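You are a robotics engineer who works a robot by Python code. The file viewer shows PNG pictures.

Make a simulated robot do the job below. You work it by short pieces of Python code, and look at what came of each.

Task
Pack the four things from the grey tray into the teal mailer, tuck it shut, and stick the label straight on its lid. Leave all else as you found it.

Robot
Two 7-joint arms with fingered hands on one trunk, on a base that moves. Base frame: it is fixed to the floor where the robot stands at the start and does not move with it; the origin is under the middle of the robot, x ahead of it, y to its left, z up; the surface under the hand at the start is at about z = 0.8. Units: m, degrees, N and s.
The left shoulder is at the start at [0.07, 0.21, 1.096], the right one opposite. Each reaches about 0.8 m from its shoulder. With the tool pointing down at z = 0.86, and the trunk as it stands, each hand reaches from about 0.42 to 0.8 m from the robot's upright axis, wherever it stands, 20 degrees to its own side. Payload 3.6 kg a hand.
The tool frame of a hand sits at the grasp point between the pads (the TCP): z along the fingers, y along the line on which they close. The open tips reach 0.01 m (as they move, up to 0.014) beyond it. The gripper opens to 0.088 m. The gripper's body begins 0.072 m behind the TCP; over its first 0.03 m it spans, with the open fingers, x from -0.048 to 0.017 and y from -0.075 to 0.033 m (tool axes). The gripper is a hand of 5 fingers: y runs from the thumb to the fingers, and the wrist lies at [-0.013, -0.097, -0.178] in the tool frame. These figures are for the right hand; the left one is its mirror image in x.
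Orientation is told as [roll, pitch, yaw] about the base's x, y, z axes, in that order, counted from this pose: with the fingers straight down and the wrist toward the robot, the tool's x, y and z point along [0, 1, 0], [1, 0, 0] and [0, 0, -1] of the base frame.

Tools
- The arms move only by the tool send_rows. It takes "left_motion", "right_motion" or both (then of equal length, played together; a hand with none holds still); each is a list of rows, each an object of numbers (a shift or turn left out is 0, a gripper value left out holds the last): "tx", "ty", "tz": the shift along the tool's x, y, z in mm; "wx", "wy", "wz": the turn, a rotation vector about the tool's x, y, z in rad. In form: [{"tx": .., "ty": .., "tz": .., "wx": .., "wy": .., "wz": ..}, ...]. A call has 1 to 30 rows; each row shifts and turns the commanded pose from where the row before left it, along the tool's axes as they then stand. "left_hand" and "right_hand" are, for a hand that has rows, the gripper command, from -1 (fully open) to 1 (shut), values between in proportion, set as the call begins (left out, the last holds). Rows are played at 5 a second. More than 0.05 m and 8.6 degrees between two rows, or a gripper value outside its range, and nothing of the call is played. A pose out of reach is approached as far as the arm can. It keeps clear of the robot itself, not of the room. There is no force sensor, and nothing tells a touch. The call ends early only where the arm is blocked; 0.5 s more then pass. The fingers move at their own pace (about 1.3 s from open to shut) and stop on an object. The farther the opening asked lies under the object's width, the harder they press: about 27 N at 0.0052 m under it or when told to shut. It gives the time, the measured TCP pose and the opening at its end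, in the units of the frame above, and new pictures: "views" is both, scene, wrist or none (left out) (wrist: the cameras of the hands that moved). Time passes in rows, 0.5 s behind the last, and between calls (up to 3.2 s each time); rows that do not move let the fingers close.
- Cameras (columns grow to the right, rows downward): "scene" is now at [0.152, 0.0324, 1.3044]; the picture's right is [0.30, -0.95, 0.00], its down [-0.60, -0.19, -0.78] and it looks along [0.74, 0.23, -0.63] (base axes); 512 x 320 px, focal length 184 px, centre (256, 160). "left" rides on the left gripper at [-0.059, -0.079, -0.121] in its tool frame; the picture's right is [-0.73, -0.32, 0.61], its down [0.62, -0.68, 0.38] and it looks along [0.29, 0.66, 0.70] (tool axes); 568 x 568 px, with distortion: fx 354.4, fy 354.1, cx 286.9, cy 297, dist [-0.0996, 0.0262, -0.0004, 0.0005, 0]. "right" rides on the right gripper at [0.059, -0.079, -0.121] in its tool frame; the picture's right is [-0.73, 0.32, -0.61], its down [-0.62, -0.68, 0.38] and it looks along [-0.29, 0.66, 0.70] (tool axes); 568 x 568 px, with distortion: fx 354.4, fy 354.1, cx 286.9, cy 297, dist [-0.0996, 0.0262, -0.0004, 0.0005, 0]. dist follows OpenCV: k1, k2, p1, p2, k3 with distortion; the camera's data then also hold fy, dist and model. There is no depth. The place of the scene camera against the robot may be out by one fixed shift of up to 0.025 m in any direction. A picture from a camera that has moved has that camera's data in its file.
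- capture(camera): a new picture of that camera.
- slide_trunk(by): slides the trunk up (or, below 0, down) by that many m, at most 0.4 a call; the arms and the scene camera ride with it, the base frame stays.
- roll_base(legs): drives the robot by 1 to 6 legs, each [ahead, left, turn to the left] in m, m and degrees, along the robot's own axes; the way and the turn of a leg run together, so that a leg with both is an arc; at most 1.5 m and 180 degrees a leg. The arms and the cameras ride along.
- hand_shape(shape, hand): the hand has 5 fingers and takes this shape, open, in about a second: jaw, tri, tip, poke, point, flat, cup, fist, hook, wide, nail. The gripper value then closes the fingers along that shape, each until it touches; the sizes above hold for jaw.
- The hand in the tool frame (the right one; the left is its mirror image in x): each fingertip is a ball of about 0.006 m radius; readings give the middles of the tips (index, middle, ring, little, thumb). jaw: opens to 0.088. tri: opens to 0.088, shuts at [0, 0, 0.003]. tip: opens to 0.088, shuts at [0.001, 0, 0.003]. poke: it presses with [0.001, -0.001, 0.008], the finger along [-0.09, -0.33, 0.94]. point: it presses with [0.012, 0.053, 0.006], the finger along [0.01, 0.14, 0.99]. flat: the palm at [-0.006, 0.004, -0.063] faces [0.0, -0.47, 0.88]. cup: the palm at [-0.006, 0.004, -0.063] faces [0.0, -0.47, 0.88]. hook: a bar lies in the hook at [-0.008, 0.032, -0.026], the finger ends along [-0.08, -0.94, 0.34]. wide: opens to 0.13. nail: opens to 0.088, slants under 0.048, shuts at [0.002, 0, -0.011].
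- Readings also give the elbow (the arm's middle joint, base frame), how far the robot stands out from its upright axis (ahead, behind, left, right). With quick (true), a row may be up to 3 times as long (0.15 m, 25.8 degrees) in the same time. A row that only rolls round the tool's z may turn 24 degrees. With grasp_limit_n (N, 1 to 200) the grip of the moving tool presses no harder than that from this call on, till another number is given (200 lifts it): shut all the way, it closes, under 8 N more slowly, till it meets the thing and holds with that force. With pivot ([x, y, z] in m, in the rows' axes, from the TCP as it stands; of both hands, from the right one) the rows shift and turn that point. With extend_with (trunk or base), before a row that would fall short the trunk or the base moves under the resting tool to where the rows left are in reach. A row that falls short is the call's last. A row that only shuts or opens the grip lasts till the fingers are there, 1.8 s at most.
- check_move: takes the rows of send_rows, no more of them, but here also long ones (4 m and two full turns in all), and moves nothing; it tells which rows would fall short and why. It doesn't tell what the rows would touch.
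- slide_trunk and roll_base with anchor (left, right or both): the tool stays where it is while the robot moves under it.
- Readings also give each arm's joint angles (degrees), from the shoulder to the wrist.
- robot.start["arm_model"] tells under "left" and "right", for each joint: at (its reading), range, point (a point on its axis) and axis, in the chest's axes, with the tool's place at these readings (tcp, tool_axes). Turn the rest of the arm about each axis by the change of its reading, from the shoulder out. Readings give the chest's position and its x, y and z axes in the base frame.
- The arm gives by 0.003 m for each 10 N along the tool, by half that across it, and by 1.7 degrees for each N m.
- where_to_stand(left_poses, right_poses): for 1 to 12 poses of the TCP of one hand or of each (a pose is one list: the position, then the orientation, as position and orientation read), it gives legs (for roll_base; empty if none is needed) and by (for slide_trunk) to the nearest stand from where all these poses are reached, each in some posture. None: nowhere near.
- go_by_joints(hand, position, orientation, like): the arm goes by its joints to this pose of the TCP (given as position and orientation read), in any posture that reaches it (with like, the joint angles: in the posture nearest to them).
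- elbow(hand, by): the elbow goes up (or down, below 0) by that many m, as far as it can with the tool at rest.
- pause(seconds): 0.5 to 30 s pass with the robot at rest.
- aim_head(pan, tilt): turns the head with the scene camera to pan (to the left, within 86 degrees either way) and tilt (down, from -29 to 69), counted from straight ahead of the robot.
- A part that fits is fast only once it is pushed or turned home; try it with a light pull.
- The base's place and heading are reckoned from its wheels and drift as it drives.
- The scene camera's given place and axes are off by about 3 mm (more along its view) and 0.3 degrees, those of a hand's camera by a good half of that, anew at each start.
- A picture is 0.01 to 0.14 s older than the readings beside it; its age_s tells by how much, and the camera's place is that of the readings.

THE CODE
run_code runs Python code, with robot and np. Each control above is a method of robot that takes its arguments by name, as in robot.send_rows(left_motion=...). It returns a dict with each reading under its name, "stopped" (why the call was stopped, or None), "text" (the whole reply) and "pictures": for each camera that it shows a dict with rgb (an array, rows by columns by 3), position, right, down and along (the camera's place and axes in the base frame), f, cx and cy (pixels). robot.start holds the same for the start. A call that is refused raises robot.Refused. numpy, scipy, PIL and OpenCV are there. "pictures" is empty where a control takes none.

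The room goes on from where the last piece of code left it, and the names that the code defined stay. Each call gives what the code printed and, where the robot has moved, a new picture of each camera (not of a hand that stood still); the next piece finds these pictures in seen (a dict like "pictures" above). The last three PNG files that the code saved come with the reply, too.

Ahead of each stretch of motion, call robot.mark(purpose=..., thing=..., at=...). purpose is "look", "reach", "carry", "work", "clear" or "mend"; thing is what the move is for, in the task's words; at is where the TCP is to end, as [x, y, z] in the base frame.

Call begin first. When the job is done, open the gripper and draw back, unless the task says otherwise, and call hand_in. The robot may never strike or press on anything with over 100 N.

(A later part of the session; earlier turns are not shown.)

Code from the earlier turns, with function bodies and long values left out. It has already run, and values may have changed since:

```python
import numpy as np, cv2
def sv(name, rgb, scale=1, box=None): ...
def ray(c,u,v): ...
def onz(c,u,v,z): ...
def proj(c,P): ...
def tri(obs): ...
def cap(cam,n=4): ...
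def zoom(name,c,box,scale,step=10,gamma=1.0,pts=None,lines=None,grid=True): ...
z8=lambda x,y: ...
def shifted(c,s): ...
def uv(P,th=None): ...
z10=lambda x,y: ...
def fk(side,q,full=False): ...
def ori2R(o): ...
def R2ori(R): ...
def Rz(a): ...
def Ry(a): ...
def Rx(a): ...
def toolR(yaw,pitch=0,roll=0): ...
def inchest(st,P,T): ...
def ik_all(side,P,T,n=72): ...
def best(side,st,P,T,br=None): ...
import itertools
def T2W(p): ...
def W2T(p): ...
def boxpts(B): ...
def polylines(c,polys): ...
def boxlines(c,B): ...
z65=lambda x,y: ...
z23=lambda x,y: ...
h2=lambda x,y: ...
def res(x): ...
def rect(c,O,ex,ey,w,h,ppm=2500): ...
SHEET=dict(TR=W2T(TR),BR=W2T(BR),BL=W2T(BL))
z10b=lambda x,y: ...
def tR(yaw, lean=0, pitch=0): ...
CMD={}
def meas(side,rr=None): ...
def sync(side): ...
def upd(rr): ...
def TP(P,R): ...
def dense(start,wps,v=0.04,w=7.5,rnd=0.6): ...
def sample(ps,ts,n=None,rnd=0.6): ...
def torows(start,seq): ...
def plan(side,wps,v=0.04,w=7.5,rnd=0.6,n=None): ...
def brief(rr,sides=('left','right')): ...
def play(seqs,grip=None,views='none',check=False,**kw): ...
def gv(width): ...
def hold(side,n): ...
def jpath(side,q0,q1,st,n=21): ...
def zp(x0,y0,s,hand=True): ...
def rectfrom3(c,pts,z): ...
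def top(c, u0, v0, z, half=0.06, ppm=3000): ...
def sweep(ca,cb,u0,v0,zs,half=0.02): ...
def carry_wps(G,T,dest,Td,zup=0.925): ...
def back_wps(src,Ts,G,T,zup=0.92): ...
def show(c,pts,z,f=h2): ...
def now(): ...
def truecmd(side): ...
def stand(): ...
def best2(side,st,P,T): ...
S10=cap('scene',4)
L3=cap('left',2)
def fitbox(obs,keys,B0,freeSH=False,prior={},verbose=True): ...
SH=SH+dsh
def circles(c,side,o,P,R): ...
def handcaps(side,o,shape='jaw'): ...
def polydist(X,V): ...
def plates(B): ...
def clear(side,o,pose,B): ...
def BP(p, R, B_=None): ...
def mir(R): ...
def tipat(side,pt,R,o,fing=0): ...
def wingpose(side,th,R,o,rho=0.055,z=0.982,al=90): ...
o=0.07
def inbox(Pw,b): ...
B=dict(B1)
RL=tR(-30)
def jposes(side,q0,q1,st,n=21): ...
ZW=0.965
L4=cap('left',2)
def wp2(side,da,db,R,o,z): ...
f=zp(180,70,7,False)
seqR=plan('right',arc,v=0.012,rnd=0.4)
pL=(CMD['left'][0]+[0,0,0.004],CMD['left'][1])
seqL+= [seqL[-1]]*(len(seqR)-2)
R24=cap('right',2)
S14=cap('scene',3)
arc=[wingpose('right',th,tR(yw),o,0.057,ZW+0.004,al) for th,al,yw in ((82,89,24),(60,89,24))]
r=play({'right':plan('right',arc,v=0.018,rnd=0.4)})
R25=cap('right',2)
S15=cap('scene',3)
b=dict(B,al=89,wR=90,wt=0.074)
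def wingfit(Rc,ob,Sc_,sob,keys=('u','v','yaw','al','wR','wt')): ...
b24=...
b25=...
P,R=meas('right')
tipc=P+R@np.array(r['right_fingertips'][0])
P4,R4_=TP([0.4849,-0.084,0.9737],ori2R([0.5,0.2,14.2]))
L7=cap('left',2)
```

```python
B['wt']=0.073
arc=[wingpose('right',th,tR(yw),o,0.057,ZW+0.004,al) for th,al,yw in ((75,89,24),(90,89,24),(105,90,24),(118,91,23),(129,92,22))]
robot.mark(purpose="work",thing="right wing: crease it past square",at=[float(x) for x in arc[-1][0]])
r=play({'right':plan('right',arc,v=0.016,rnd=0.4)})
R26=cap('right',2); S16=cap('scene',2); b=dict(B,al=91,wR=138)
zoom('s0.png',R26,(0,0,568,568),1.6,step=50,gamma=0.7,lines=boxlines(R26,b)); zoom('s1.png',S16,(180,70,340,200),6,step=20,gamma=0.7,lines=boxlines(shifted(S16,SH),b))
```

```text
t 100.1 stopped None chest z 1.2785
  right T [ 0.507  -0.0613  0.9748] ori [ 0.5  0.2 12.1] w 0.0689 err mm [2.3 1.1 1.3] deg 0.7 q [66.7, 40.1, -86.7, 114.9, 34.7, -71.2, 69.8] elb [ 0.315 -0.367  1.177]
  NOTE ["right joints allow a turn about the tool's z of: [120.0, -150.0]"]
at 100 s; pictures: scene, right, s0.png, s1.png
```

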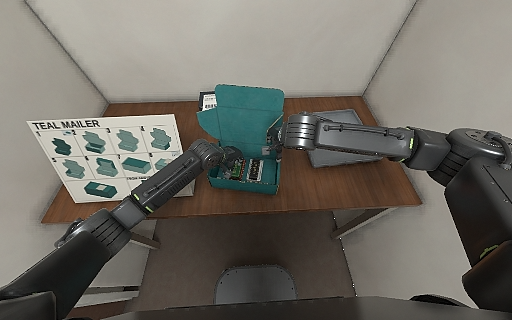

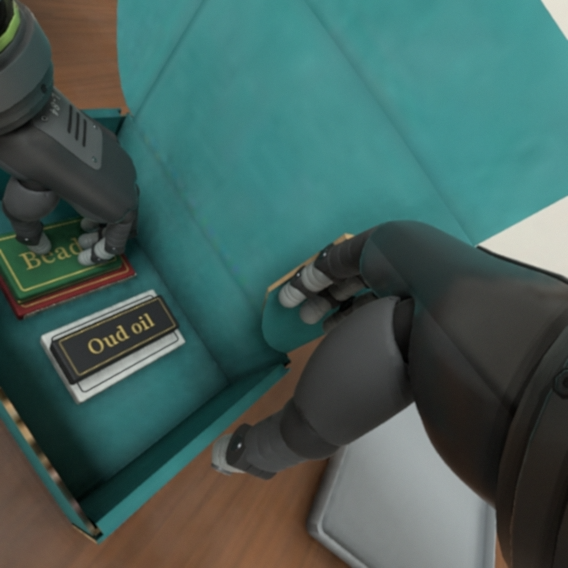

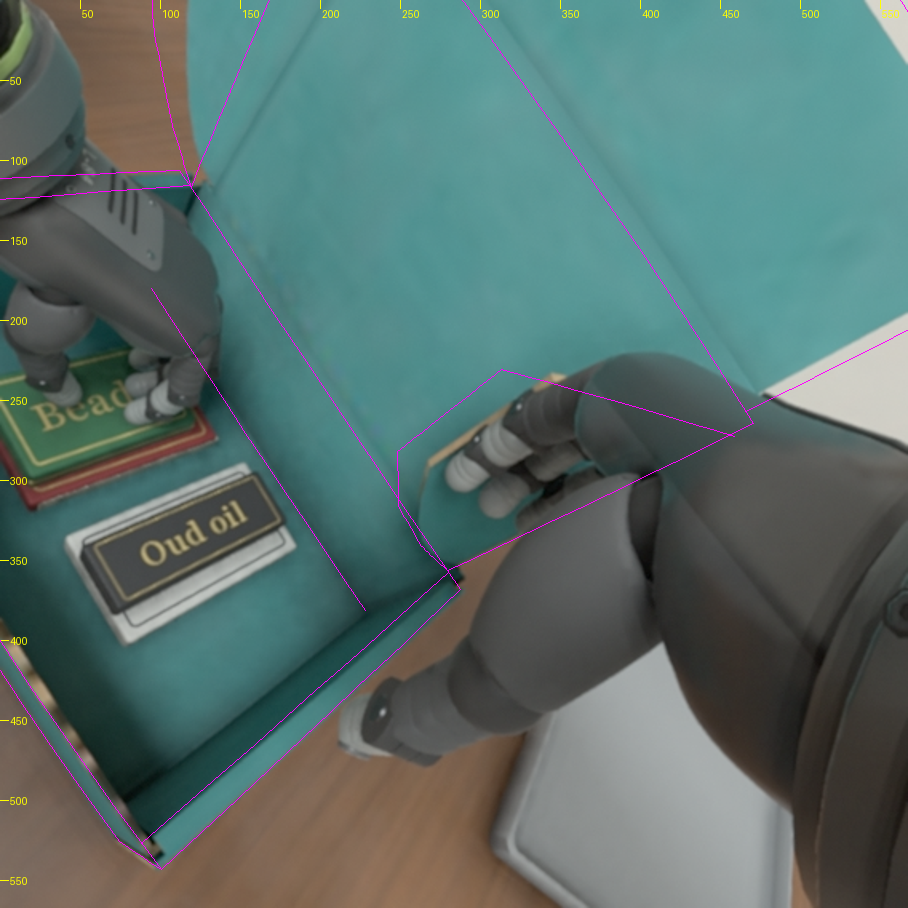

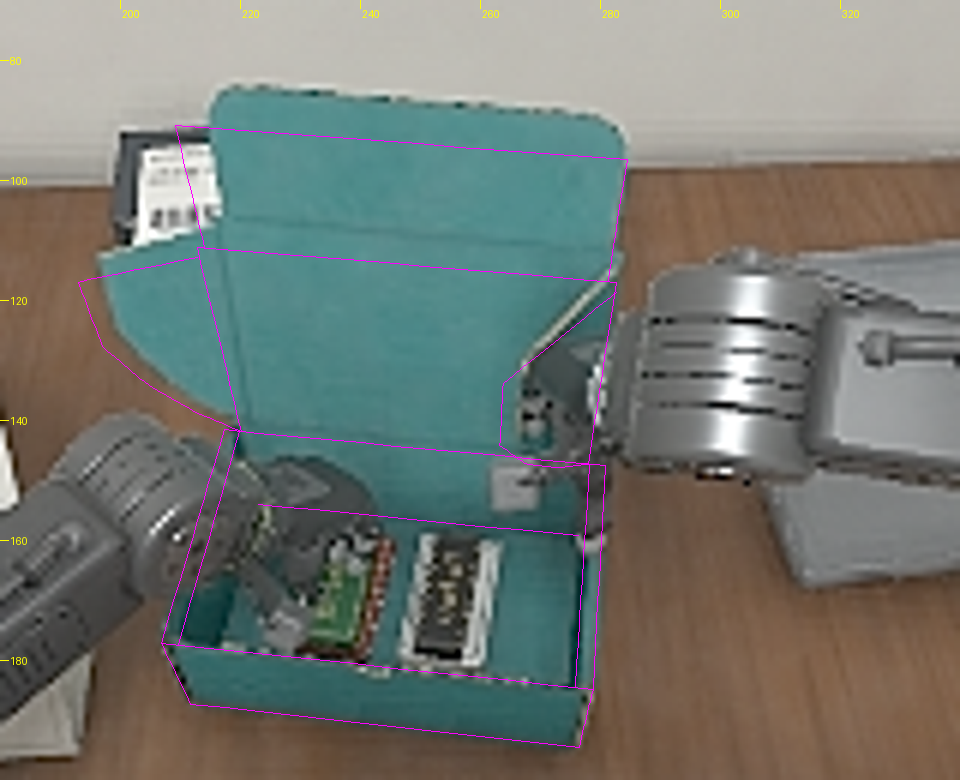

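```python
_boxpts=boxpts
def boxpts(B):
    p=_boxpts(B); da=B.get('da',0.)
    if da:
        d=T2W(Rz(B['yaw'])@[da,0,0])
        for k in p:
            if k[:-1] in('lid','hin','root','tip','knee','m1','m2','fr','ft'): p[k]=p[k]+d
    return p
B['da']=0.
g=zp(0,0,1.6); f6=zp(180,70,6,False)
obs=[(R26,{'kneeR':g(429,465),'tipR':g(556,374),'TFR':g(160,868),'frR':g(760,395),('frL','frR'):[g(600,175),g(700,312)],('ftL','ftR'):[g(870,8),g(905,62)],('frR','ftR'):[g(900,316)],('hinL','hinR'):[g(260,235),g(400,470)]}),
(S16,{'tipL':f6(98,255),'tipR':f6(523,370),'lidR':f6(622,252),'lidL':f6(221,217),('ftL','ftR'):[f6(260,88),f6(590,113)]})]
b26,_=fitbox(obs,['al','wR','da','fl','wL'],dict(B,al=100,wR=128))
P,R=meas('right'); tipc=P+R@np.array(r['right_fingertips'][0])
def inlid(Pw,b,side):
    x=inbox(Pw,b)-[b['D']/2+b.get('da',0),0,b['z0']+b['Hh']]; a=np.radians(b['al']); sg=1 if side=='left' else -1
    s=x@[-np.cos(a),0,np.sin(a)]; n=x@[-np.sin(a),0,-np.cos(a)]; l=sg*x[1]-0.111
    return dict(s=round(s,4),rho=round(np.hypot(n,l),4),th=round(np.degrees(np.arctan2(n,l)),1))
print(inlid(tipc,b26,'right'))
zoom('s0.png',R26,(0,0,568,568),1.6,step=50,gamma=0.7,lines=boxlines(R26,b26))
```

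```text
{'al': 94.8854, 'wR': 128.2705, 'da': 0.0107, 'fl': -5.8459, 'wL': -3.5968} [] res [ 1.6 -1.  -1.9  2.   0.6  0.9 -0.7 -0.8  3.3  1.5 -0.1  0.1  0.9 -4.5
 -0.  -1.  -0.5 -0.1 -0.8 -0.7  0.5 -2.4  0.7 -0.4 -0.3]
{'s': np.float64(0.0806), 'rho': np.float64(0.0688), 'th': np.float64(122.5)}
at 100 s; pictures: s0.png
```

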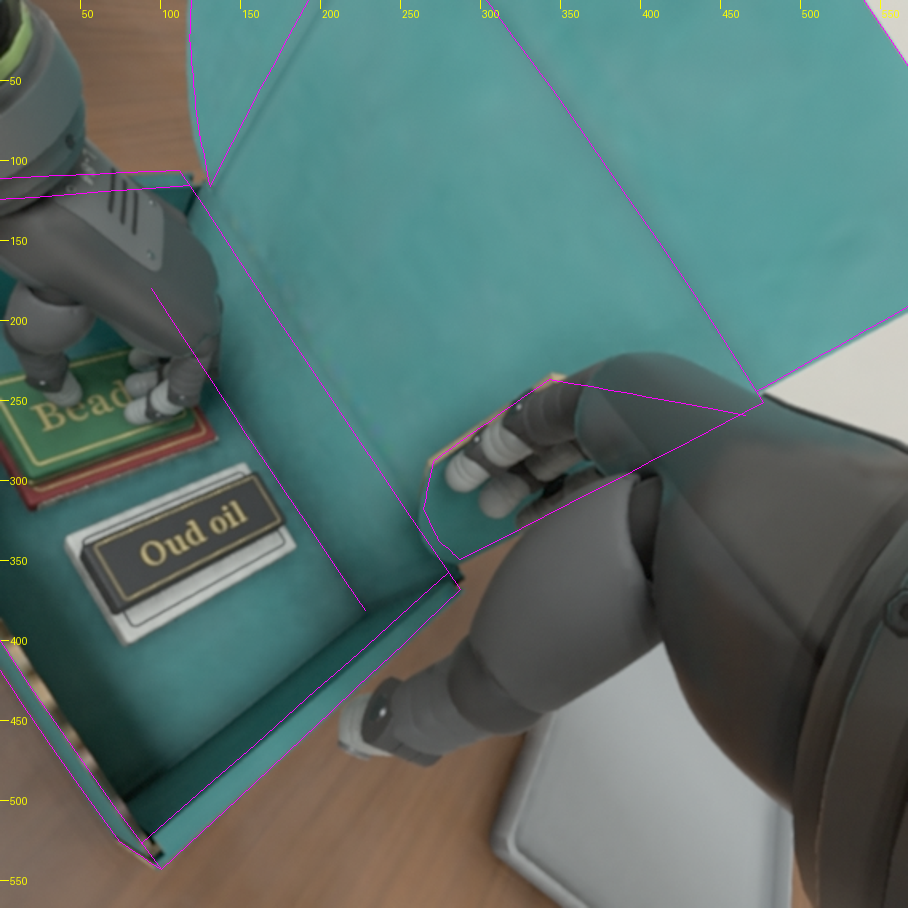

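```python
def bvec(d): return T2W(Rz(B['yaw'])@np.array(d,float))
P,R=CMD['right']
r=play({'right':plan('right',[(P+bvec([0.013,0.0085,0]),R)],v=0.008,rnd=0.4)})
R27=cap('right',2); S17=cap('scene',2)
arc=[wingpose('right',th,tR(yw),o,rho,ZW+0.004,al) for th,al,yw,rho in ((120,93,23,0.057),(100,90,24,0.06),(72,89,26,0.066))]
robot.mark(purpose="clear",thing="right wing",at=[float(x) for x in arc[-1][0]])
r=play({'right':plan('right',arc,v=0.02,rnd=0.4)})
R28=cap('right',2); S18=cap('scene',3)
zoom('s0.png',R27,(0,0,568,568),1.6,step=50,gamma=0.7,lines=boxlines(R27,dict(b26,wR=138,al=96)))
b=dict(B,al=90,wR=90)
zoom('s1.png',R28,(0,0,568,568),2,step=50,gamma=0.7,lines=boxlines(R28,b)); zoom('s2.png',S18,(180,70,340,200),7,step=20,gamma=0.7,lines=boxlines(shifted(S18,SH),b))
```

```text
t 101.5 stopped None chest z 1.2776
  right T [ 0.5189 -0.0573  0.9756] ori [ 0.5  0.3 12. ] w 0.0678 err mm [-0.  -1.2  2.1] deg 0.8 q [68.5, 38.3, -87.7, 111.8, 36.1, -70.0, 69.4] elb [ 0.321 -0.361  1.184]
  NOTE ["right joints allow a turn about the tool's z of: [110.0, -140.0]"]
t 103.4 stopped None chest z 1.2777
  right T [ 0.4752 -0.1174  0.9726] ori [ 0.3  0.1 16.4] w 0.069 err mm [ 1.3 -0.6  1.7] deg 0.3 q [65.8, 53.2, -88.1, 123.9, 35.3, -64.6, 65.0] elb [ 0.271 -0.42   1.192]
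  NOTE ["right joints allow a turn about the tool's z of: [20.0, -170.0]"]
at 103 s; pictures: scene, right, s0.png, s1.png, s2.png
```

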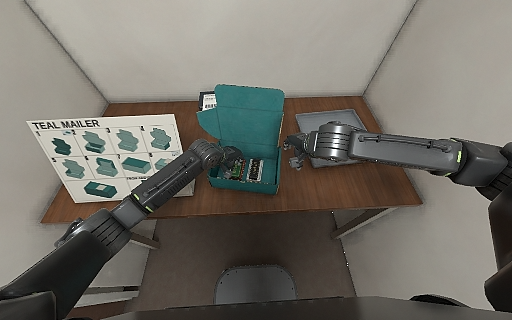

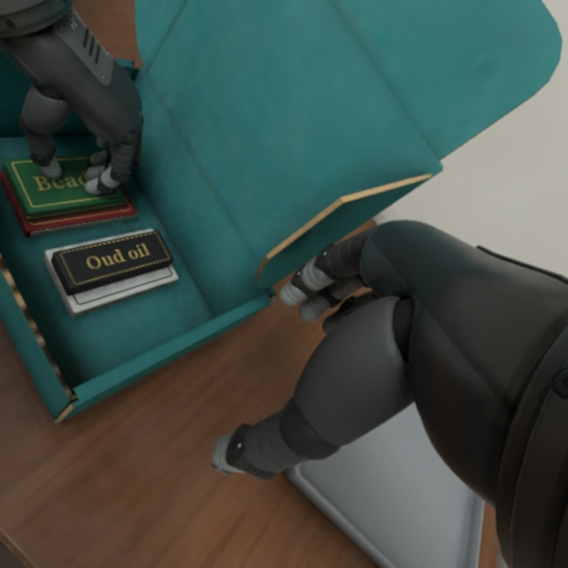

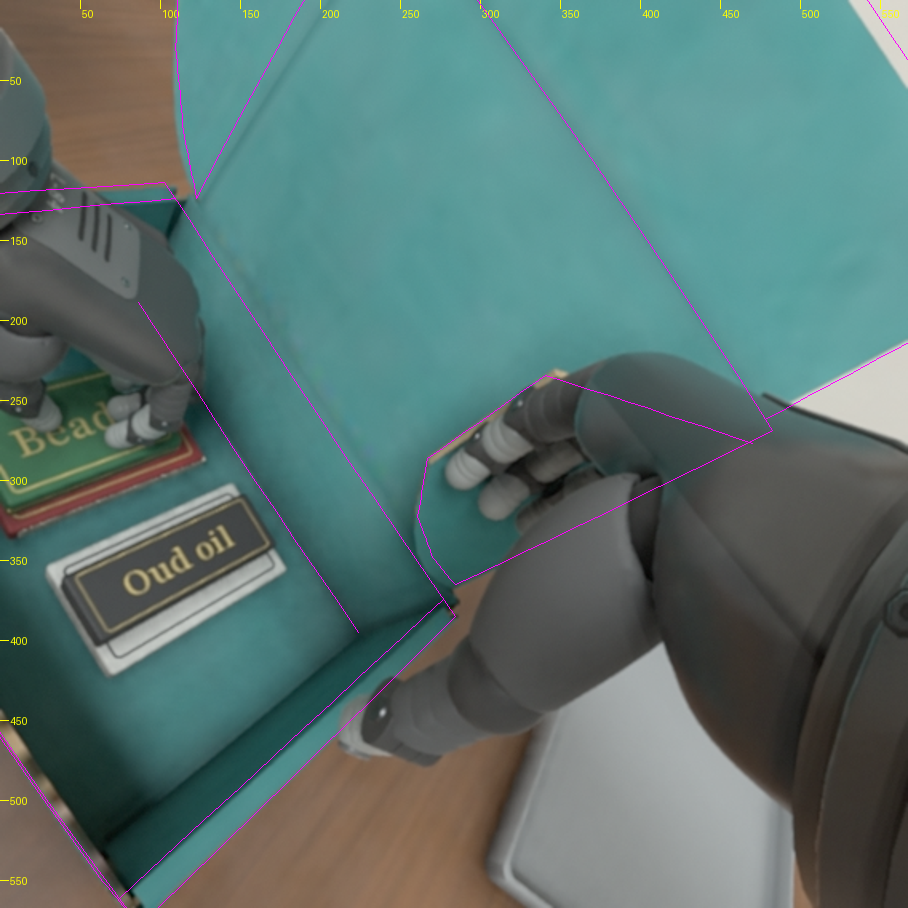

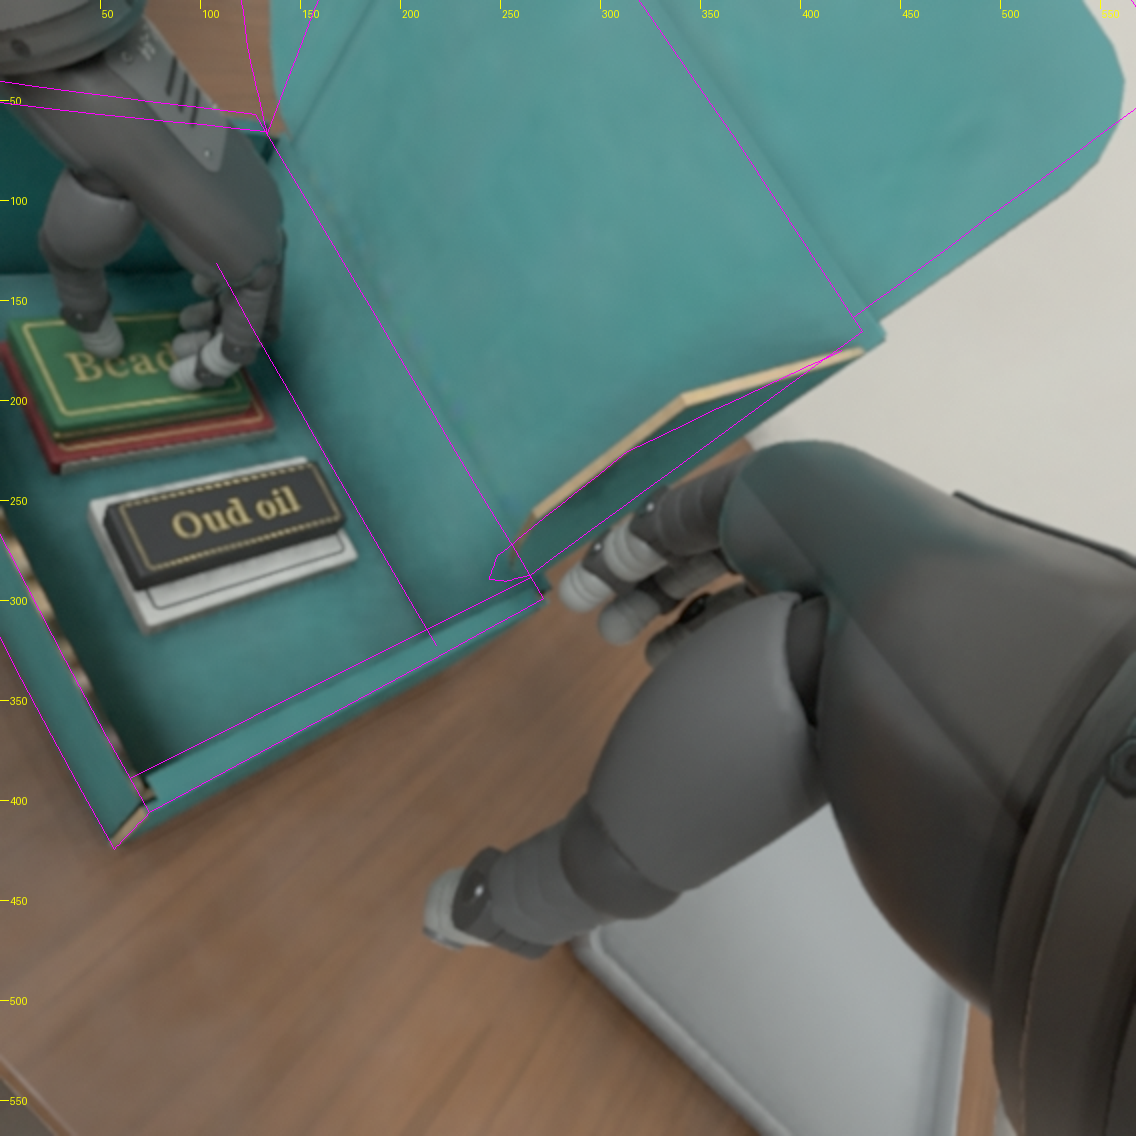

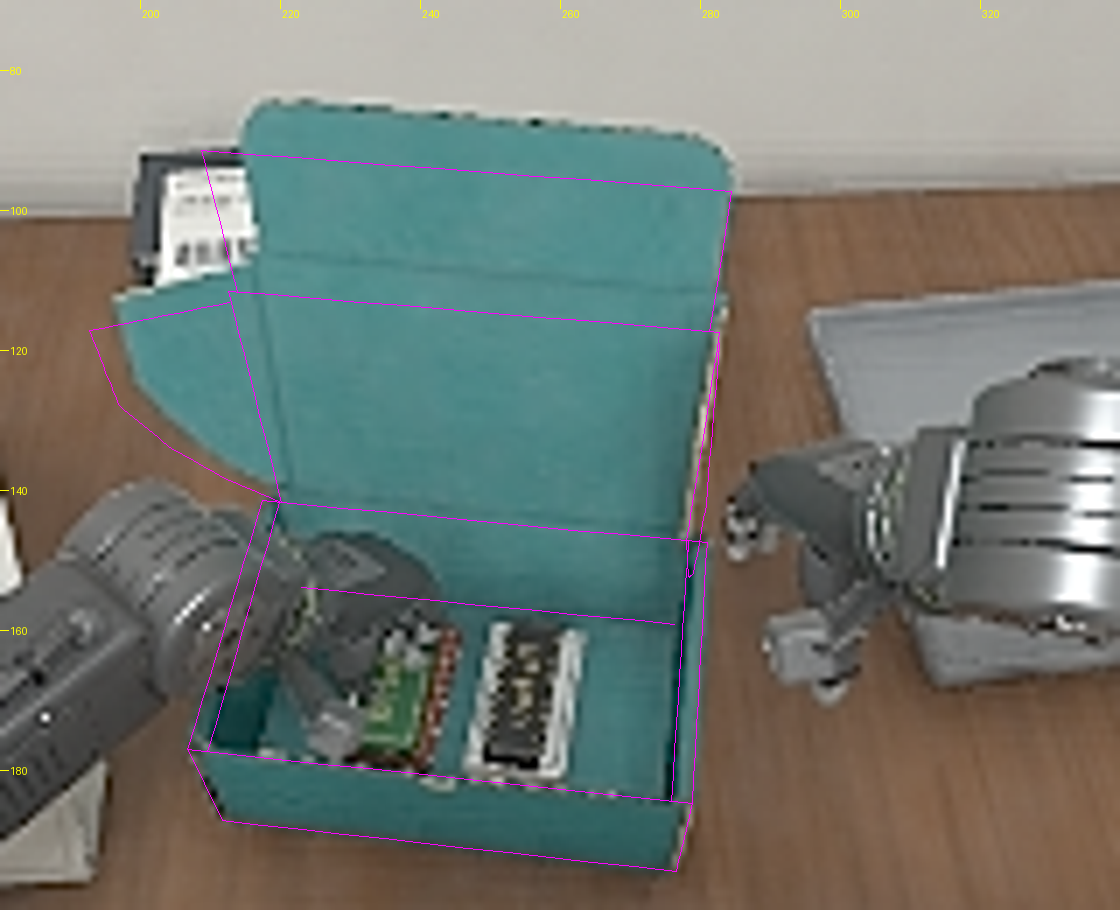

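```python
obs=[(R28,{'kneeR':h2(534,517),'tipR':h2(684,399),'TFR':h2(113,848),'frR':h2(880,320),'lidR':h2(886,337),'rootR':h2(864,352),('frL','frR'):[h2(680,40),h2(830,240)],('ftL','ftR'):[h2(1087,3),h2(1112,42)],('frR','ftR'):[h2(1050,200)],'hinL':h2(287,142)}),
(S18,{'tipL':f(113,298),'lidR':f(727,296),'lidL':f(254,254),('ftL','ftR'):[f(300,103),f(690,133)],'TFL':f(189,748),'TFR':f(692,803)})]
b28,_=fitbox(obs,['u','v','yaw','al','wR','da','fl','wL'],dict(B,al=97,wR=96,da=0.008),prior=dict(fl=(0,2),wL=(1.5,2)))
zoom('s0.png',R28,(0,0,568,568),1.6,step=50,gamma=0.7,lines=boxlines(R28,b28))
B=dict(b28)
Q=np.array([inbox(onz(R28,*h2(*p),0.834),B) for p in [(119,506),(308,466),(337,519),(150,570)]]); print('black',Q.mean(0),np.linalg.norm(Q[1]-Q[0]),np.linalg.norm(Q[3]-Q[0]),Q)
for n,(p,q_) in dict(a=((119,506),(884,547)),b=((150,570),(938,435)),c=((337,519),(666,391))).items():
    X,e=tri([(R28,*h2(*p)),(L4,*h2(*q_))]); print(n,inbox(X,B),np.round(e,4))
```

```text
{'u': 0.5115, 'v': 0.0321, 'yaw': -10.1616, 'al': 96.2489, 'wR': 94.9207, 'da': 0.014, 'fl': -4.0037, 'wL': 0.8917} [] res [ 1.  -1.   0.1  0.2  0.  -3.6 -0.2  0.8  0.3 -0.2  0.7  0.4  2.2 -0.9
  0.3  0.6 -1.4 -0.5 -0.7 -0.7  0.3 -0.2  0.7 -1.2  0.5 -0.3 -0.5 -0.7
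  1.9 -0.1  2.7 -2.  -0.3]
black [ 0.0166 -0.0306  0.834 ] 0.07829329554053976 0.02687718211196145 [[-0.0223 -0.0158  0.834 ]
 [ 0.056  -0.0185  0.834 ]
 [ 0.0557 -0.0455  0.834 ]
 [-0.023  -0.0426  0.834 ]]
a [-0.0219 -0.0164  0.8362] [0.001 0.001]
b [-0.0224 -0.0431  0.8363] [0.0013 0.0013]
c [ 0.0558 -0.0455  0.8366] [0.0017 0.0017]
at 103 s; pictures: s0.png
```

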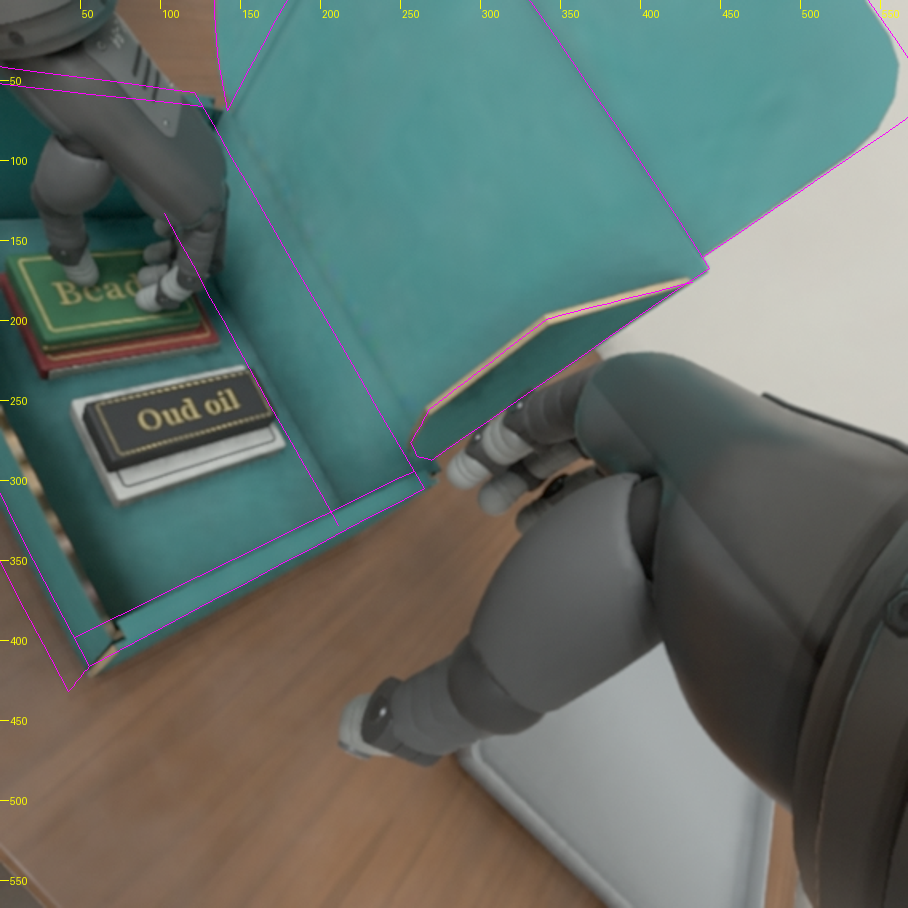

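```python
obs[0][1]['BFR']=h2(113,848); obs[0][1]['TFR']=h2(149,810)
B,_=fitbox(obs,['u','v','yaw','al','wR','da','fl','wL'],dict(B,u=0.5195,al=97,wR=96,da=0.008),prior=dict(fl=(0,2),wL=(1.5,2)))
zoom('s0.png',R28,(0,0,568,568),1.6,step=50,gamma=0.7,lines=boxlines(R28,B))
Q=np.array([inbox(onz(R28,*h2(*p),0.835),B) for p in [(119,506),(308,466),(337,519),(150,570)]]); print('black',Q.mean(0))
def hands(pl,ol,pr,orr):
    Xr=handcaps('right',orr); Xl=handcaps('left',ol); A_=Xr[0]@pr[1].T+pr[0]; C_=Xl[0]@pl[1].T+pl[0]
    return int(1000*(np.linalg.norm(A_[:,None]-C_[None],axis=2)-Xr[1][:,None]-Xl[1][None]).min())
def wingpose(side,th,R,o,rho=0.055,s=0.082,al=90,da=0.):
    sg=1 if side=='left' else -1; t=np.radians(th); a=np.radians(al)
    ds=np.array([-np.cos(a),0,np.sin(a)]); dn=np.array([-np.sin(a),0,-np.cos(a)])
    pt=np.array([B['D']/2+da,sg*(0.111+rho*np.cos(t)),0.887])+ds*s+dn*rho*np.sin(t)
    return tipat(side,pt,R,o)
RH=tR(30); hR=np.array([0.008,-0.028,0.853]); pH=BP(hR,RH); print('hold',clear('right',0.012,pH,B),best2('right',stand(),W2T(pH[0]),Rz(-13.5)@pH[1])[2])
for yw,ln in ((0,0),(0,15),(-10,20),(10,10)):
  print('yaw',yw,'lean',ln)
  for th,al,da in ((-16,97,0.008),(15,85,0),(35,78,-0.003),(60,80,-0.003),(90,87,0),(115,94,0.006),(131,98,0.009)):
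    R_=mir(tR(-yw,ln)); ps=wingpose('left',th,R_,0.07,0.058,0.082,al,da); b=dict(B,wL=max(1,th+9),al=al,da=da); bb=best2('left',stand(),W2T(ps[0]),Rz(-13.5)@ps[1])
    c=clear('left',0.07,ps,b); print('  ',th,W2T(ps[0]).round(3),{k:c[k] for k in('lid','flap','wL','sheet')},None if bb is None else round(bb[2]),hands(ps,0.07,pH,0.012))
```

```text
{'u': 0.5214, 'v': 0.0311, 'yaw': -10.4201, 'al': 96.4404, 'wR': 94.36, 'da': 0.004, 'fl': -3.6325, 'wL': 1.061} [] res [ 0.9 -1.   0.2  0.2 -0.2  0.  -0.4  0.6  0.1 -0.4  0.5  0.2  2.2 -1.
  0.3  0.6 -1.1 -0.4 -0.9  0.1 -0.1 -0.8  0.2 -0.3  0.7 -1.2  0.3 -0.2
 -0.6 -0.2 -0.8 -0.3  0.1 -1.8 -0.2]
black [ 0.0063 -0.0317  0.835 ]
hold {'lid': 20, 'flap': 113, 'wL': 120, 'wR': 30, 'front': 56, 'left': 121, 'right': 63, 'sheet': 205} 32.06953307559798
yaw 0 lean 0
   -16 [0.623 0.187 0.969] {'lid': 42, 'flap': 47, 'wL': -4, 'sheet': 6} 38 147
   15 [0.568 0.198 0.97 ] {'lid': 46, 'flap': 52, 'wL': -1, 'sheet': -11} 34 139
   35 [0.536 0.195 0.963] {'lid': 42, 'flap': 50, 'wL': 1, 'sheet': -6} 32 124
   60 [0.519 0.179 0.962] {'lid': 41, 'flap': 51, 'wL': -1, 'sheet': 14} 29 109
   90 [0.518 0.15  0.969] {'lid': 44, 'flap': 53, 'wL': -3, 'sheet': 42} 27 89
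   115 [0.535 0.122 0.975] {'lid': 41, 'flap': 52, 'wL': -2, 'sheet': 66} 28 68
   131 [0.55  0.105 0.977] {'lid': 33, 'flap': 45, 'wL': -2, 'sheet': 82} 28 58
yaw 0 lean 15
   -16 [0.622 0.186 0.971] {'lid': 25, 'flap': 29, 'wL': -9, 'sheet': 29} 27 110
   15 [0.567 0.197 0.972] {'lid': 33, 'flap': 37, 'wL': -7, 'sheet': 12} 23 101
   35 [0.536 0.194 0.964] {'lid': 33, 'flap': 37, 'wL': -7, 'sheet': 14} 19 89
   60 [0.519 0.178 0.963] {'lid': 36, 'flap': 46, 'wL': -10, 'sheet': 30} 18 75
   90 [0.518 0.149 0.97 ] {'lid': 44, 'flap': 52, 'wL': -7, 'sheet': 57} 17 54
   115 [0.534 0.121 0.977] {'lid': 41, 'flap': 48, 'wL': -10, 'sheet': 87} 18 32
   131 [0.55  0.104 0.978] {'lid': 33, 'flap': 43, 'wL': -5, 'sheet': 102} 19 23
yaw -10 lean 20
   -16 [0.625 0.193 0.971] {'lid': 24, 'flap': 29, 'wL': -7, 'sheet': 27} 29 117
   15 [0.57  0.203 0.972] {'lid': 33, 'flap': 38, 'wL': -9, 'sheet': 7} 24 107
   35 [0.538 0.2   0.965] {'lid': 32, 'flap': 39, 'wL': -9, 'sheet': 18} 23 95
   60 [0.521 0.184 0.964] {'lid': 37, 'flap': 48, 'wL': -8, 'sheet': 36} 19 81
   90 [0.52  0.155 0.97 ] {'lid': 43, 'flap': 48, 'wL': -8, 'sheet': 62} 17 65
   115 [0.537 0.127 0.977] {'lid': 38, 'flap': 43, 'wL': -8, 'sheet': 87} 19 42
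   131 [0.552 0.111 0.979] {'lid': 32, 'flap': 39, 'wL': -6, 'sheet': 101} 19 29
yaw 10 lean 10
   -16 [0.621 0.18  0.97 ] {'lid': 27, 'flap': 31, 'wL': -6, 'sheet': 30} 25 110
   15 [0.566 0.19  0.971] {'lid': 34, 'flap': 37, 'wL': -4, 'sheet': 7} 21 94
   35 [0.534 0.187 0.964] {'lid': 34, 'flap': 37, 'wL': -4, 'sheet': 10} 19 83
   60 [0.517 0.171 0.963] {'lid': 36, 'flap': 45, 'wL': -9, 'sheet': 24} 16 68
   90 [0.516 0.142 0.97 ] {'lid': 44, 'flap': 52, 'wL': -10, 'sheet': 53} 15 45
   115 [0.533 0.114 0.976] {'lid': 40, 'flap': 51, 'wL': -8, 'sheet': 82} 17 29
   131 [0.548 0.098 0.978] {'lid': 33, 'flap': 46, 'wL': -4, 'sheet': 98} 17 25
at 103 s; pictures: s0.png
```

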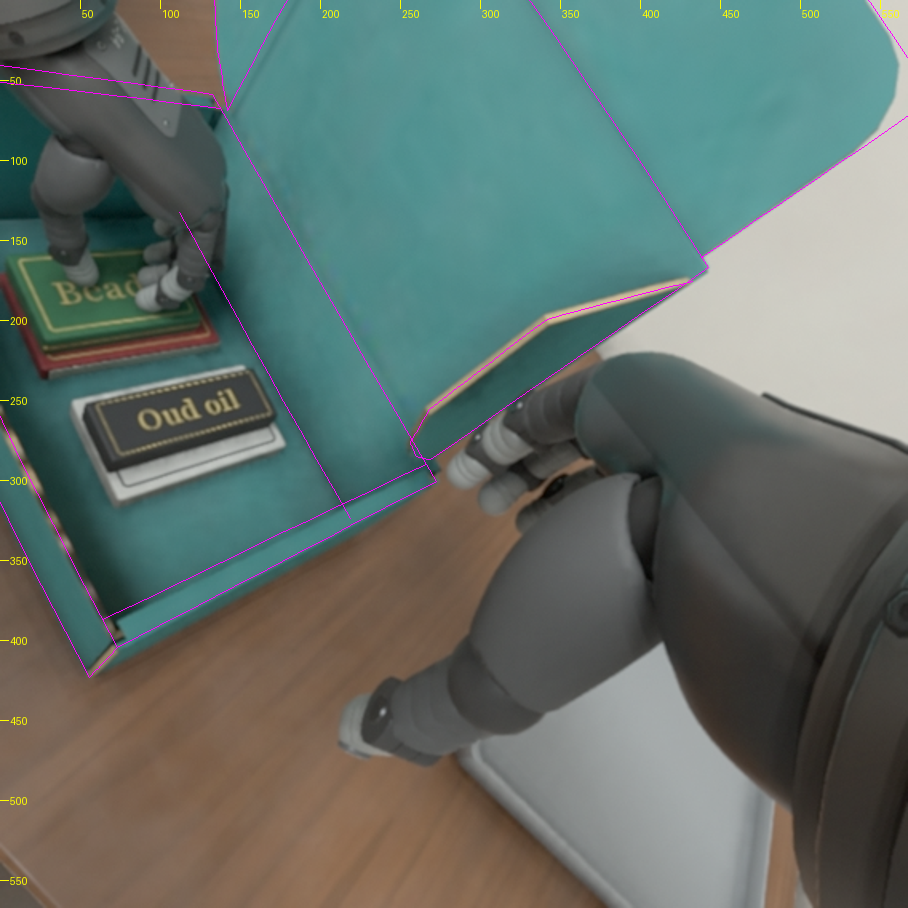

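```python
sh_=lambda c:polylines(c,[plates(B)['sheet']+plates(B)['sheet'][:1]])
zoom('s0.png',S10,(130,90,230,210),8,step=20,gamma=0.8,lines=sh_(shifted(S10,SH)))
zoom('s1.png',L3,(0,150,568,568),1.8,step=50,gamma=0.8,lines=sh_(L3))
def clear2(side,o,pose,B):
    pts,rad=handcaps(side,o); X=pts@pose[1].T+pose[0]; pl=plates(B); w='wL' if side=='left' else 'wR'
    body=pts[:,2]<-0.028
    d=lambda k,m=slice(None):float((polydist(X[m],pl[k])-rad[m]).min())*1000
    return dict(sheet=d('sheet'),flap=min(d('flap'),d('lid')),wbody=d(w,body))
states=((-16,97,0.004),(10,87,0),(25,81,-0.002),(42,78,-0.003),(60,80,-0.003))
out=[]
for yw,ln,pt,s_ in itertools.product((-20,-10,0,10,20),(0,5,10,15),(-20,-10,0),(0.085,0.095)):
    cs=[];ms=[]
    for th,al,da in states:
        ps=wingpose('left',th,mir(tR(-yw,ln,pt)),0.07,0.056,s_,al,da); cs.append(clear2('left',0.07,ps,dict(B,wL=max(1,th+9),al=al,da=da)))
    bb=best2('left',stand(),W2T(ps[0]),Rz(-13.5)@ps[1])
    c={k:round(min(x[k] for x in cs)) for k in cs[0]}
    if bb is not None and bb[2]>6: out.append((min(c['sheet']-8,c['wbody']*2,c['flap']-10),yw,ln,pt,s_,c,round(bb[2])))
out.sort(key=lambda x:-x[0])
for x in out[:14]: print(x)
```

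```text
(0, 20, 10, -20, 0.085, {'sheet': 10, 'flap': 19, 'wbody': 0}, 18)
(0, 20, 10, -20, 0.095, {'sheet': 8, 'flap': 21, 'wbody': 2}, 17)
(-2, -10, 5, -20, 0.095, {'sheet': 6, 'flap': 25, 'wbody': -1}, 26)
(-2, 10, 10, -20, 0.095, {'sheet': 10, 'flap': 21, 'wbody': -1}, 19)
(-2, 20, 10, -10, 0.095, {'sheet': 10, 'flap': 25, 'wbody': -1}, 15)
(-3, 0, 5, -20, 0.085, {'sheet': 5, 'flap': 24, 'wbody': 0}, 23)
(-3, 20, 5, -20, 0.085, {'sheet': 5, 'flap': 23, 'wbody': 4}, 19)
(-4, -10, 5, -20, 0.085, {'sheet': 7, 'flap': 24, 'wbody': -2}, 26)
(-4, 0, 5, -20, 0.095, {'sheet': 4, 'flap': 26, 'wbody': 1}, 23)
(-4, 10, 5, -20, 0.085, {'sheet': 4, 'flap': 23, 'wbody': 2}, 23)
(-4, 10, 5, -20, 0.095, {'sheet': 4, 'flap': 26, 'wbody': 3}, 22)
(-4, 10, 5, 0, 0.095, {'sheet': 4, 'flap': 32, 'wbody': -2}, 19)
(-4, 20, 5, -10, 0.095, {'sheet': 4, 'flap': 31, 'wbody': 2}, 18)
(-4, 20, 5, 0, 0.095, {'sheet': 6, 'flap': 28, 'wbody': -2}, 15)
at 103 s; pictures: s0.png, s1.png
```

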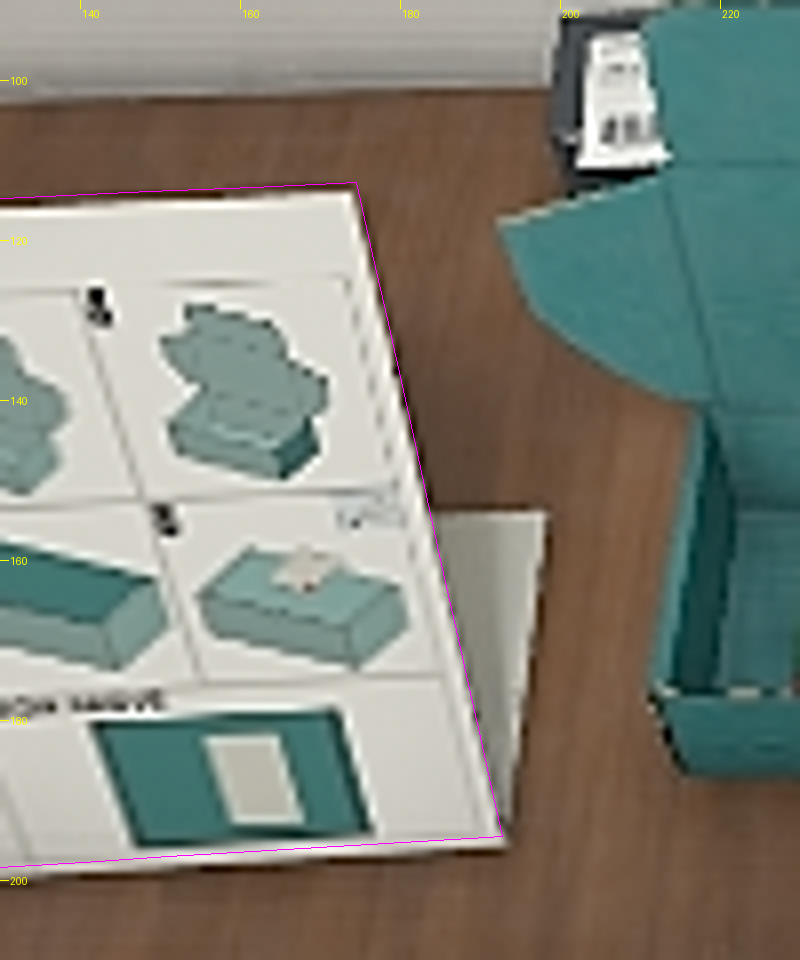

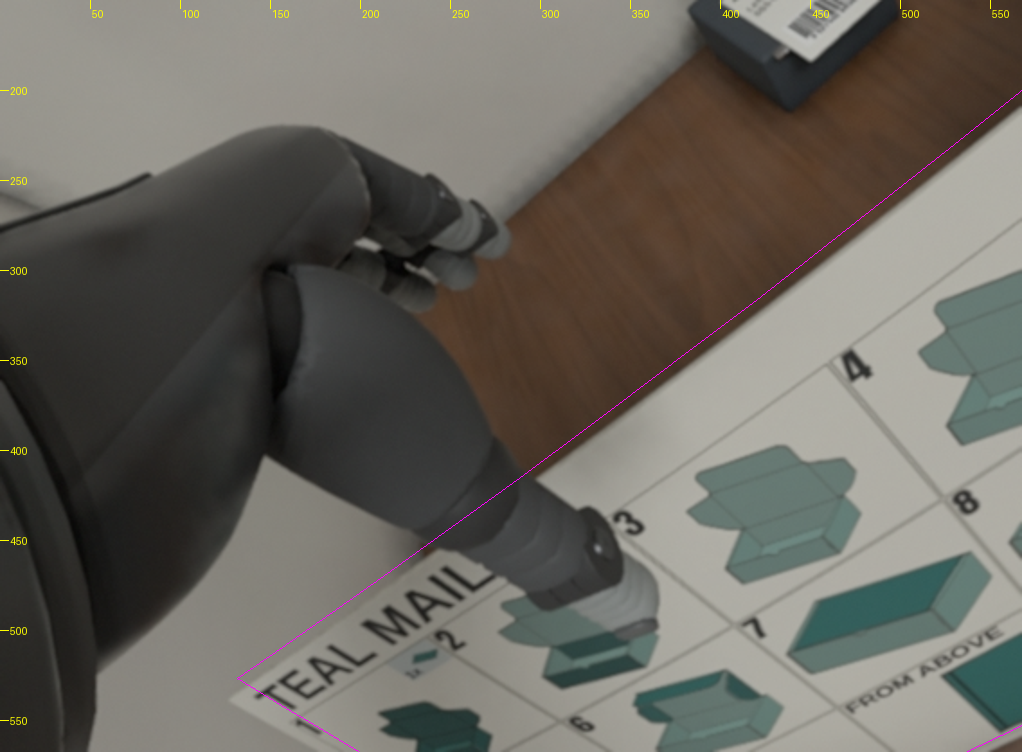

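```python
SHEET={k:v+[-0.004,0.001,0] for k,v in SHEET.items()}
from functools import lru_cache
_hc=handcaps
@lru_cache(None)
def handcaps(side,o,shape='jaw'): return _hc(side,o)
PL={st:plates(dict(B,wL=max(1,st[0]+9),al=st[1],da=st[2])) for st in states}
def ev(yw,ln,pt,s_,oo,rho,sts=states):
    pts,rad=handcaps('left',oo); body=pts[:,2]<-0.028; c=dict(sheet=99,flap=99,wbody=99)
    for st in sts:
        th,al,da=st; ps=wingpose('left',th,mir(tR(-yw,ln,pt)),oo,rho,s_,al,da); X=pts@ps[1].T+ps[0]; pl=PL[st]
        d=lambda k,m=slice(None):float((polydist(X[m],pl[k])-rad[m]).min())*1000
        c['sheet']=min(c['sheet'],d('sheet')); c['flap']=min(c['flap'],d('flap')); c['wbody']=min(c['wbody'],d('wL',body))
    return {k:round(v,1) for k,v in c.items()},ps
out=[]
for yw,ln,pt,s_,oo in itertools.product((-15,0,15,30,45),(0,7,14,21),(-25,-12,0),(0.085,0.1),(0.03,0.06)):
    c,ps=ev(yw,ln,pt,s_,oo,0.056)
    sc=min(c['sheet']-12,c['wbody']*2,c['flap']-10)
    if sc>-3:
        bb=best2('left',stand(),W2T(ps[0]),Rz(-13.5)@ps[1]); out.append((round(sc,1),yw,ln,pt,s_,oo,c,None if bb is None else round(bb[2]),hands(ps,oo,pH,0.012)))
out.sort(key=lambda x:-x[0])
for x in out[:20]: print(x)
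```

```text
(3.2, 0, 7, -25, 0.1, 0.06, {'sheet': 15.7, 'flap': 17.6, 'wbody': 1.6}, 21, 122)
(3.2, 15, 14, -12, 0.1, 0.03, {'sheet': 18.0, 'flap': 13.2, 'wbody': 1.8}, 16, 80)
(2.9, 30, 14, -12, 0.1, 0.06, {'sheet': 14.9, 'flap': 13.6, 'wbody': 2.1}, 14, 74)
(2.7, 30, 14, 0, 0.1, 0.03, {'sheet': 15.2, 'flap': 12.7, 'wbody': 3.0}, 10, 51)
(2.5, 15, 14, -25, 0.1, 0.06, {'sheet': 18.2, 'flap': 12.5, 'wbody': 1.4}, 17, 101)
(1.9, 15, 7, -25, 0.085, 0.03, {'sheet': 15.4, 'flap': 11.9, 'wbody': 2.2}, 20, 114)
(1.8, -15, 0, -25, 0.1, 0.03, {'sheet': 16.7, 'flap': 11.8, 'wbody': 2.0}, 26, 140)
(0.8, 0, 7, -25, 0.085, 0.06, {'sheet': 15.5, 'flap': 17.1, 'wbody': 0.4}, 22, 114)
(0.5, 0, 7, -25, 0.1, 0.03, {'sheet': 19.4, 'flap': 10.5, 'wbody': 4.1}, 22, 121)
(0.5, 30, 14, -12, 0.1, 0.03, {'sheet': 12.5, 'flap': 12.2, 'wbody': 7.7}, 14, 82)
(0.4, -15, 0, -25, 0.085, 0.03, {'sheet': 14.7, 'flap': 13.4, 'wbody': 0.2}, 27, 135)
(-0.2, 0, 7, -12, 0.1, 0.03, {'sheet': 11.8, 'flap': 18.9, 'wbody': 1.9}, 25, 109)
(-0.2, 15, 7, -25, 0.1, 0.03, {'sheet': 11.8, 'flap': 16.9, 'wbody': 11.7}, 20, 121)
(-0.4, 30, 14, -12, 0.085, 0.03, {'sheet': 16.6, 'flap': 11.3, 'wbody': -0.2}, 14, 75)
(-0.6, 15, 7, -25, 0.085, 0.06, {'sheet': 11.4, 'flap': 19.3, 'wbody': 4.8}, 20, 110)
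(-1.2, 15, 14, 0, 0.1, 0.03, {'sheet': 14.1, 'flap': 20.8, 'wbody': -0.6}, 15, 59)
(-1.4, 0, 7, -25, 0.085, 0.03, {'sheet': 20.3, 'flap': 12.4, 'wbody': -0.7}, 23, 115)
(-1.4, 0, 7, -12, 0.085, 0.03, {'sheet': 10.6, 'flap': 18.4, 'wbody': 0.3}, 26, 102)
(-1.5, -15, 0, -25, 0.1, 0.06, {'sheet': 10.5, 'flap': 21.3, 'wbody': 1.4}, 26, 141)
(-1.8, 15, 7, -12, 0.085, 0.03, {'sheet': 10.2, 'flap': 20.1, 'wbody': 3.6}, 21, 90)
at 103 s; pictures: none, as the robot has not moved
```

```python
RLw=mir(tR(0,7,-22)); oW=0.05; SW=0.092; RHOL=0.057
al0,da0=B['al'],B['da']
wl=[BP([0.0,0.05,0.91],RL),BP([-0.02,0.10,1.0],mir(tR(15,3,-8))),wingpose('left',30,RLw,oW,0.055,0.158,al0,da0),wingpose('left',-17,RLw,oW,0.057,0.152,al0,da0),wingpose('left',-17,RLw,oW,RHOL,SW,al0,da0)+(0.025,)]
seqL=plan('left',wl,v=0.033,rnd=0.5)
oH=0.012; hR=np.array([0.005,-0.029,0.853])
wr=[BP([-0.075,-0.125,0.965],tR(28)),BP([-0.03,-0.035,0.925],RH),BP(hR+[-0.004,0,0.04],RH),BP(hR,RH)+(0.02,)]
seqR=plan('right',wr,v=0.03,rnd=0.5)
print(len(seqL),len(seqR))
n=max(len(seqL),len(seqR)+4); seqR=hold('right',n-len(seqR))+seqR; seqL=seqL+[seqL[-1]]*(n-len(seqL))
for pl,pr in zip(seqL,seqR):
    c=clear('left',oW,pl,B); d=clear('right',0.04,pr,B)
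    print(W2T(pl[0]).round(3),{k:c[k] for k in('lid','flap','wL','left','sheet')},{k:d[k] for k in('lid','wR','right','front')},hands(pl,oW,pr,0.04))
play({'left':seqL,'right':seqR},check=True)
```

```text
15 12
[0.533 0.074 0.84 ] {'lid': 17, 'flap': 125, 'wL': 50, 'left': 46, 'sheet': 62} {'lid': 76, 'wR': 19, 'right': 75, 'front': 89} 157
[0.532 0.076 0.866] {'lid': 21, 'flap': 107, 'wL': 51, 'left': 49, 'sheet': 70} {'lid': 76, 'wR': 19, 'right': 75, 'front': 89} 151
[0.531 0.08  0.897] {'lid': 26, 'flap': 83, 'wL': 51, 'left': 50, 'sheet': 81} {'lid': 76, 'wR': 19, 'right': 75, 'front': 89} 147
[0.528 0.09  0.927] {'lid': 33, 'flap': 67, 'wL': 47, 'left': 53, 'sheet': 92} {'lid': 76, 'wR': 19, 'right': 75, 'front': 89} 149
[0.525 0.106 0.954] {'lid': 42, 'flap': 60, 'wL': 46, 'left': 67, 'sheet': 91} {'lid': 79, 'wR': 19, 'right': 75, 'front': 86} 147
[0.522 0.122 0.982] {'lid': 51, 'flap': 55, 'wL': 51, 'left': 88, 'sheet': 81} {'lid': 91, 'wR': 28, 'right': 72, 'front': 76} 147
[0.529 0.138 1.005] {'lid': 52, 'flap': 53, 'wL': 50, 'left': 105, 'sheet': 67} {'lid': 105, 'wR': 40, 'right': 68, 'front': 69} 157
[0.549 0.153 1.024] {'lid': 41, 'flap': 42, 'wL': 39, 'left': 120, 'sheet': 55} {'lid': 102, 'wR': 32, 'right': 60, 'front': 60} 175
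[0.571 0.167 1.042] {'lid': 32, 'flap': 30, 'wL': 29, 'left': 136, 'sheet': 49} {'lid': 89, 'wR': 17, 'right': 54, 'front': 49} 182
[0.595 0.18  1.057] {'lid': 37, 'flap': 31, 'wL': 26, 'left': 151, 'sheet': 43} {'lid': 76, 'wR': 22, 'right': 59, 'front': 40} 192
[0.623 0.183 1.054] {'lid': 44, 'flap': 33, 'wL': 16, 'left': 152, 'sheet': 39} {'lid': 62, 'wR': 32, 'right': 69, 'front': 35} 191
[0.637 0.183 1.039] {'lid': 49, 'flap': 35, 'wL': 12, 'left': 140, 'sheet': 47} {'lid': 43, 'wR': 34, 'right': 72, 'front': 37} 185
[0.635 0.183 1.015] {'lid': 47, 'flap': 33, 'wL': 11, 'left': 118, 'sheet': 50} {'lid': 28, 'wR': 31, 'right': 70, 'front': 46} 177
[0.633 0.184 0.996] {'lid': 39, 'flap': 33, 'wL': 11, 'left': 101, 'sheet': 54} {'lid': 22, 'wR': 30, 'right': 68, 'front': 45} 173
[0.633 0.184 0.991] {'lid': 38, 'flap': 33, 'wL': 11, 'left': 97, 'sheet': 55} {'lid': 19, 'wR': 30, 'right': 67, 'front': 46} 177
[0.633 0.184 0.991] {'lid': 38, 'flap': 33, 'wL': 11, 'left': 97, 'sheet': 55} {'lid': 18, 'wR': 30, 'right': 66, 'front': 46} 178
{'left': 16, 'right': 16} every row is in reach
left fingertips at the last pose, as now bent (base frame): [[0.585, 0.322, 0.984], [0.585, 0.336, 0.985], [0.587, 0.35, 0.989], [0.591, 0.361, 0.999], [0.556, 0.325, 0.997]]
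right fingertips at the last pose, as now bent (base frame): [[0.538, 0.15, 0.851], [0.546, 0.138, 0.851], [0.553, 0.127, 0.853], [0.56, 0.116, 0.867], [0.472, 0.101, 0.852]]
at 103 s; pictures: scene
```

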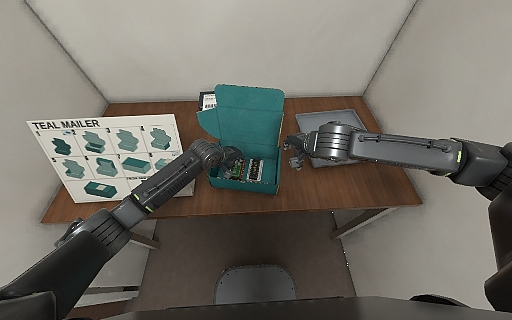

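```python
seqL=plan('left',wl,v=0.033,rnd=0.5); seqR=plan('right',wr,v=0.03,rnd=0.5,n=len(seqL))
print(min(hands(a,oW,b_,0.04) for a,b_ in zip(seqL,seqR)))
robot.mark(purpose="reach",thing="left wing (left hand); right hand to hold the mailer down",at=[float(x) for x in seqL[-1][0]])
r=play({'left':seqL,'right':seqR},grip={'left':gv(oW),'right':gv(oH)})
R29=cap('right',2); S19=cap('scene',3); L8=cap('left',2)
zoom('s0.png',R29,(0,0,568,568),1.6,step=50,gamma=0.6,lines=boxlines(R29,B)); zoom('s1.png',L8,(0,0,568,568),1.6,step=50,gamma=0.6,lines=boxlines(L8,B)); zoom('s2.png',S19,(130,50,310,200),6,step=20,gamma=0.7)
```

```text
110
t 107.6 stopped None chest z 1.2783
  left T [0.6323 0.1831 0.9931] ori [  6.9  22.1 -10.4] w 0.0495 err mm [-0.3 -0.5  1.6] deg 0.1 q [84.5, 26.0, -96.7, 64.4, 76.7, -69.2, 28.1] elb [0.367 0.335 1.246]
  right T [0.5212 0.0016 0.8536] ori [ 0.4  0.  19.5] w 0.0121 err mm [ 0.1 -0.1  0.6] deg 0.4 q [57.3, 25.4, -93.0, 92.3, 23.8, -55.8, 67.7] elb [ 0.324 -0.299  1.118]
  NOTE ["left joints allow a turn about the tool's z of: [50.0, -60.0]", "right joints allow a turn about the tool's z of: [110.0, -40.0]"]
at 108 s; pictures: scene, right, left, s0.png, s1.png, s2.png
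```

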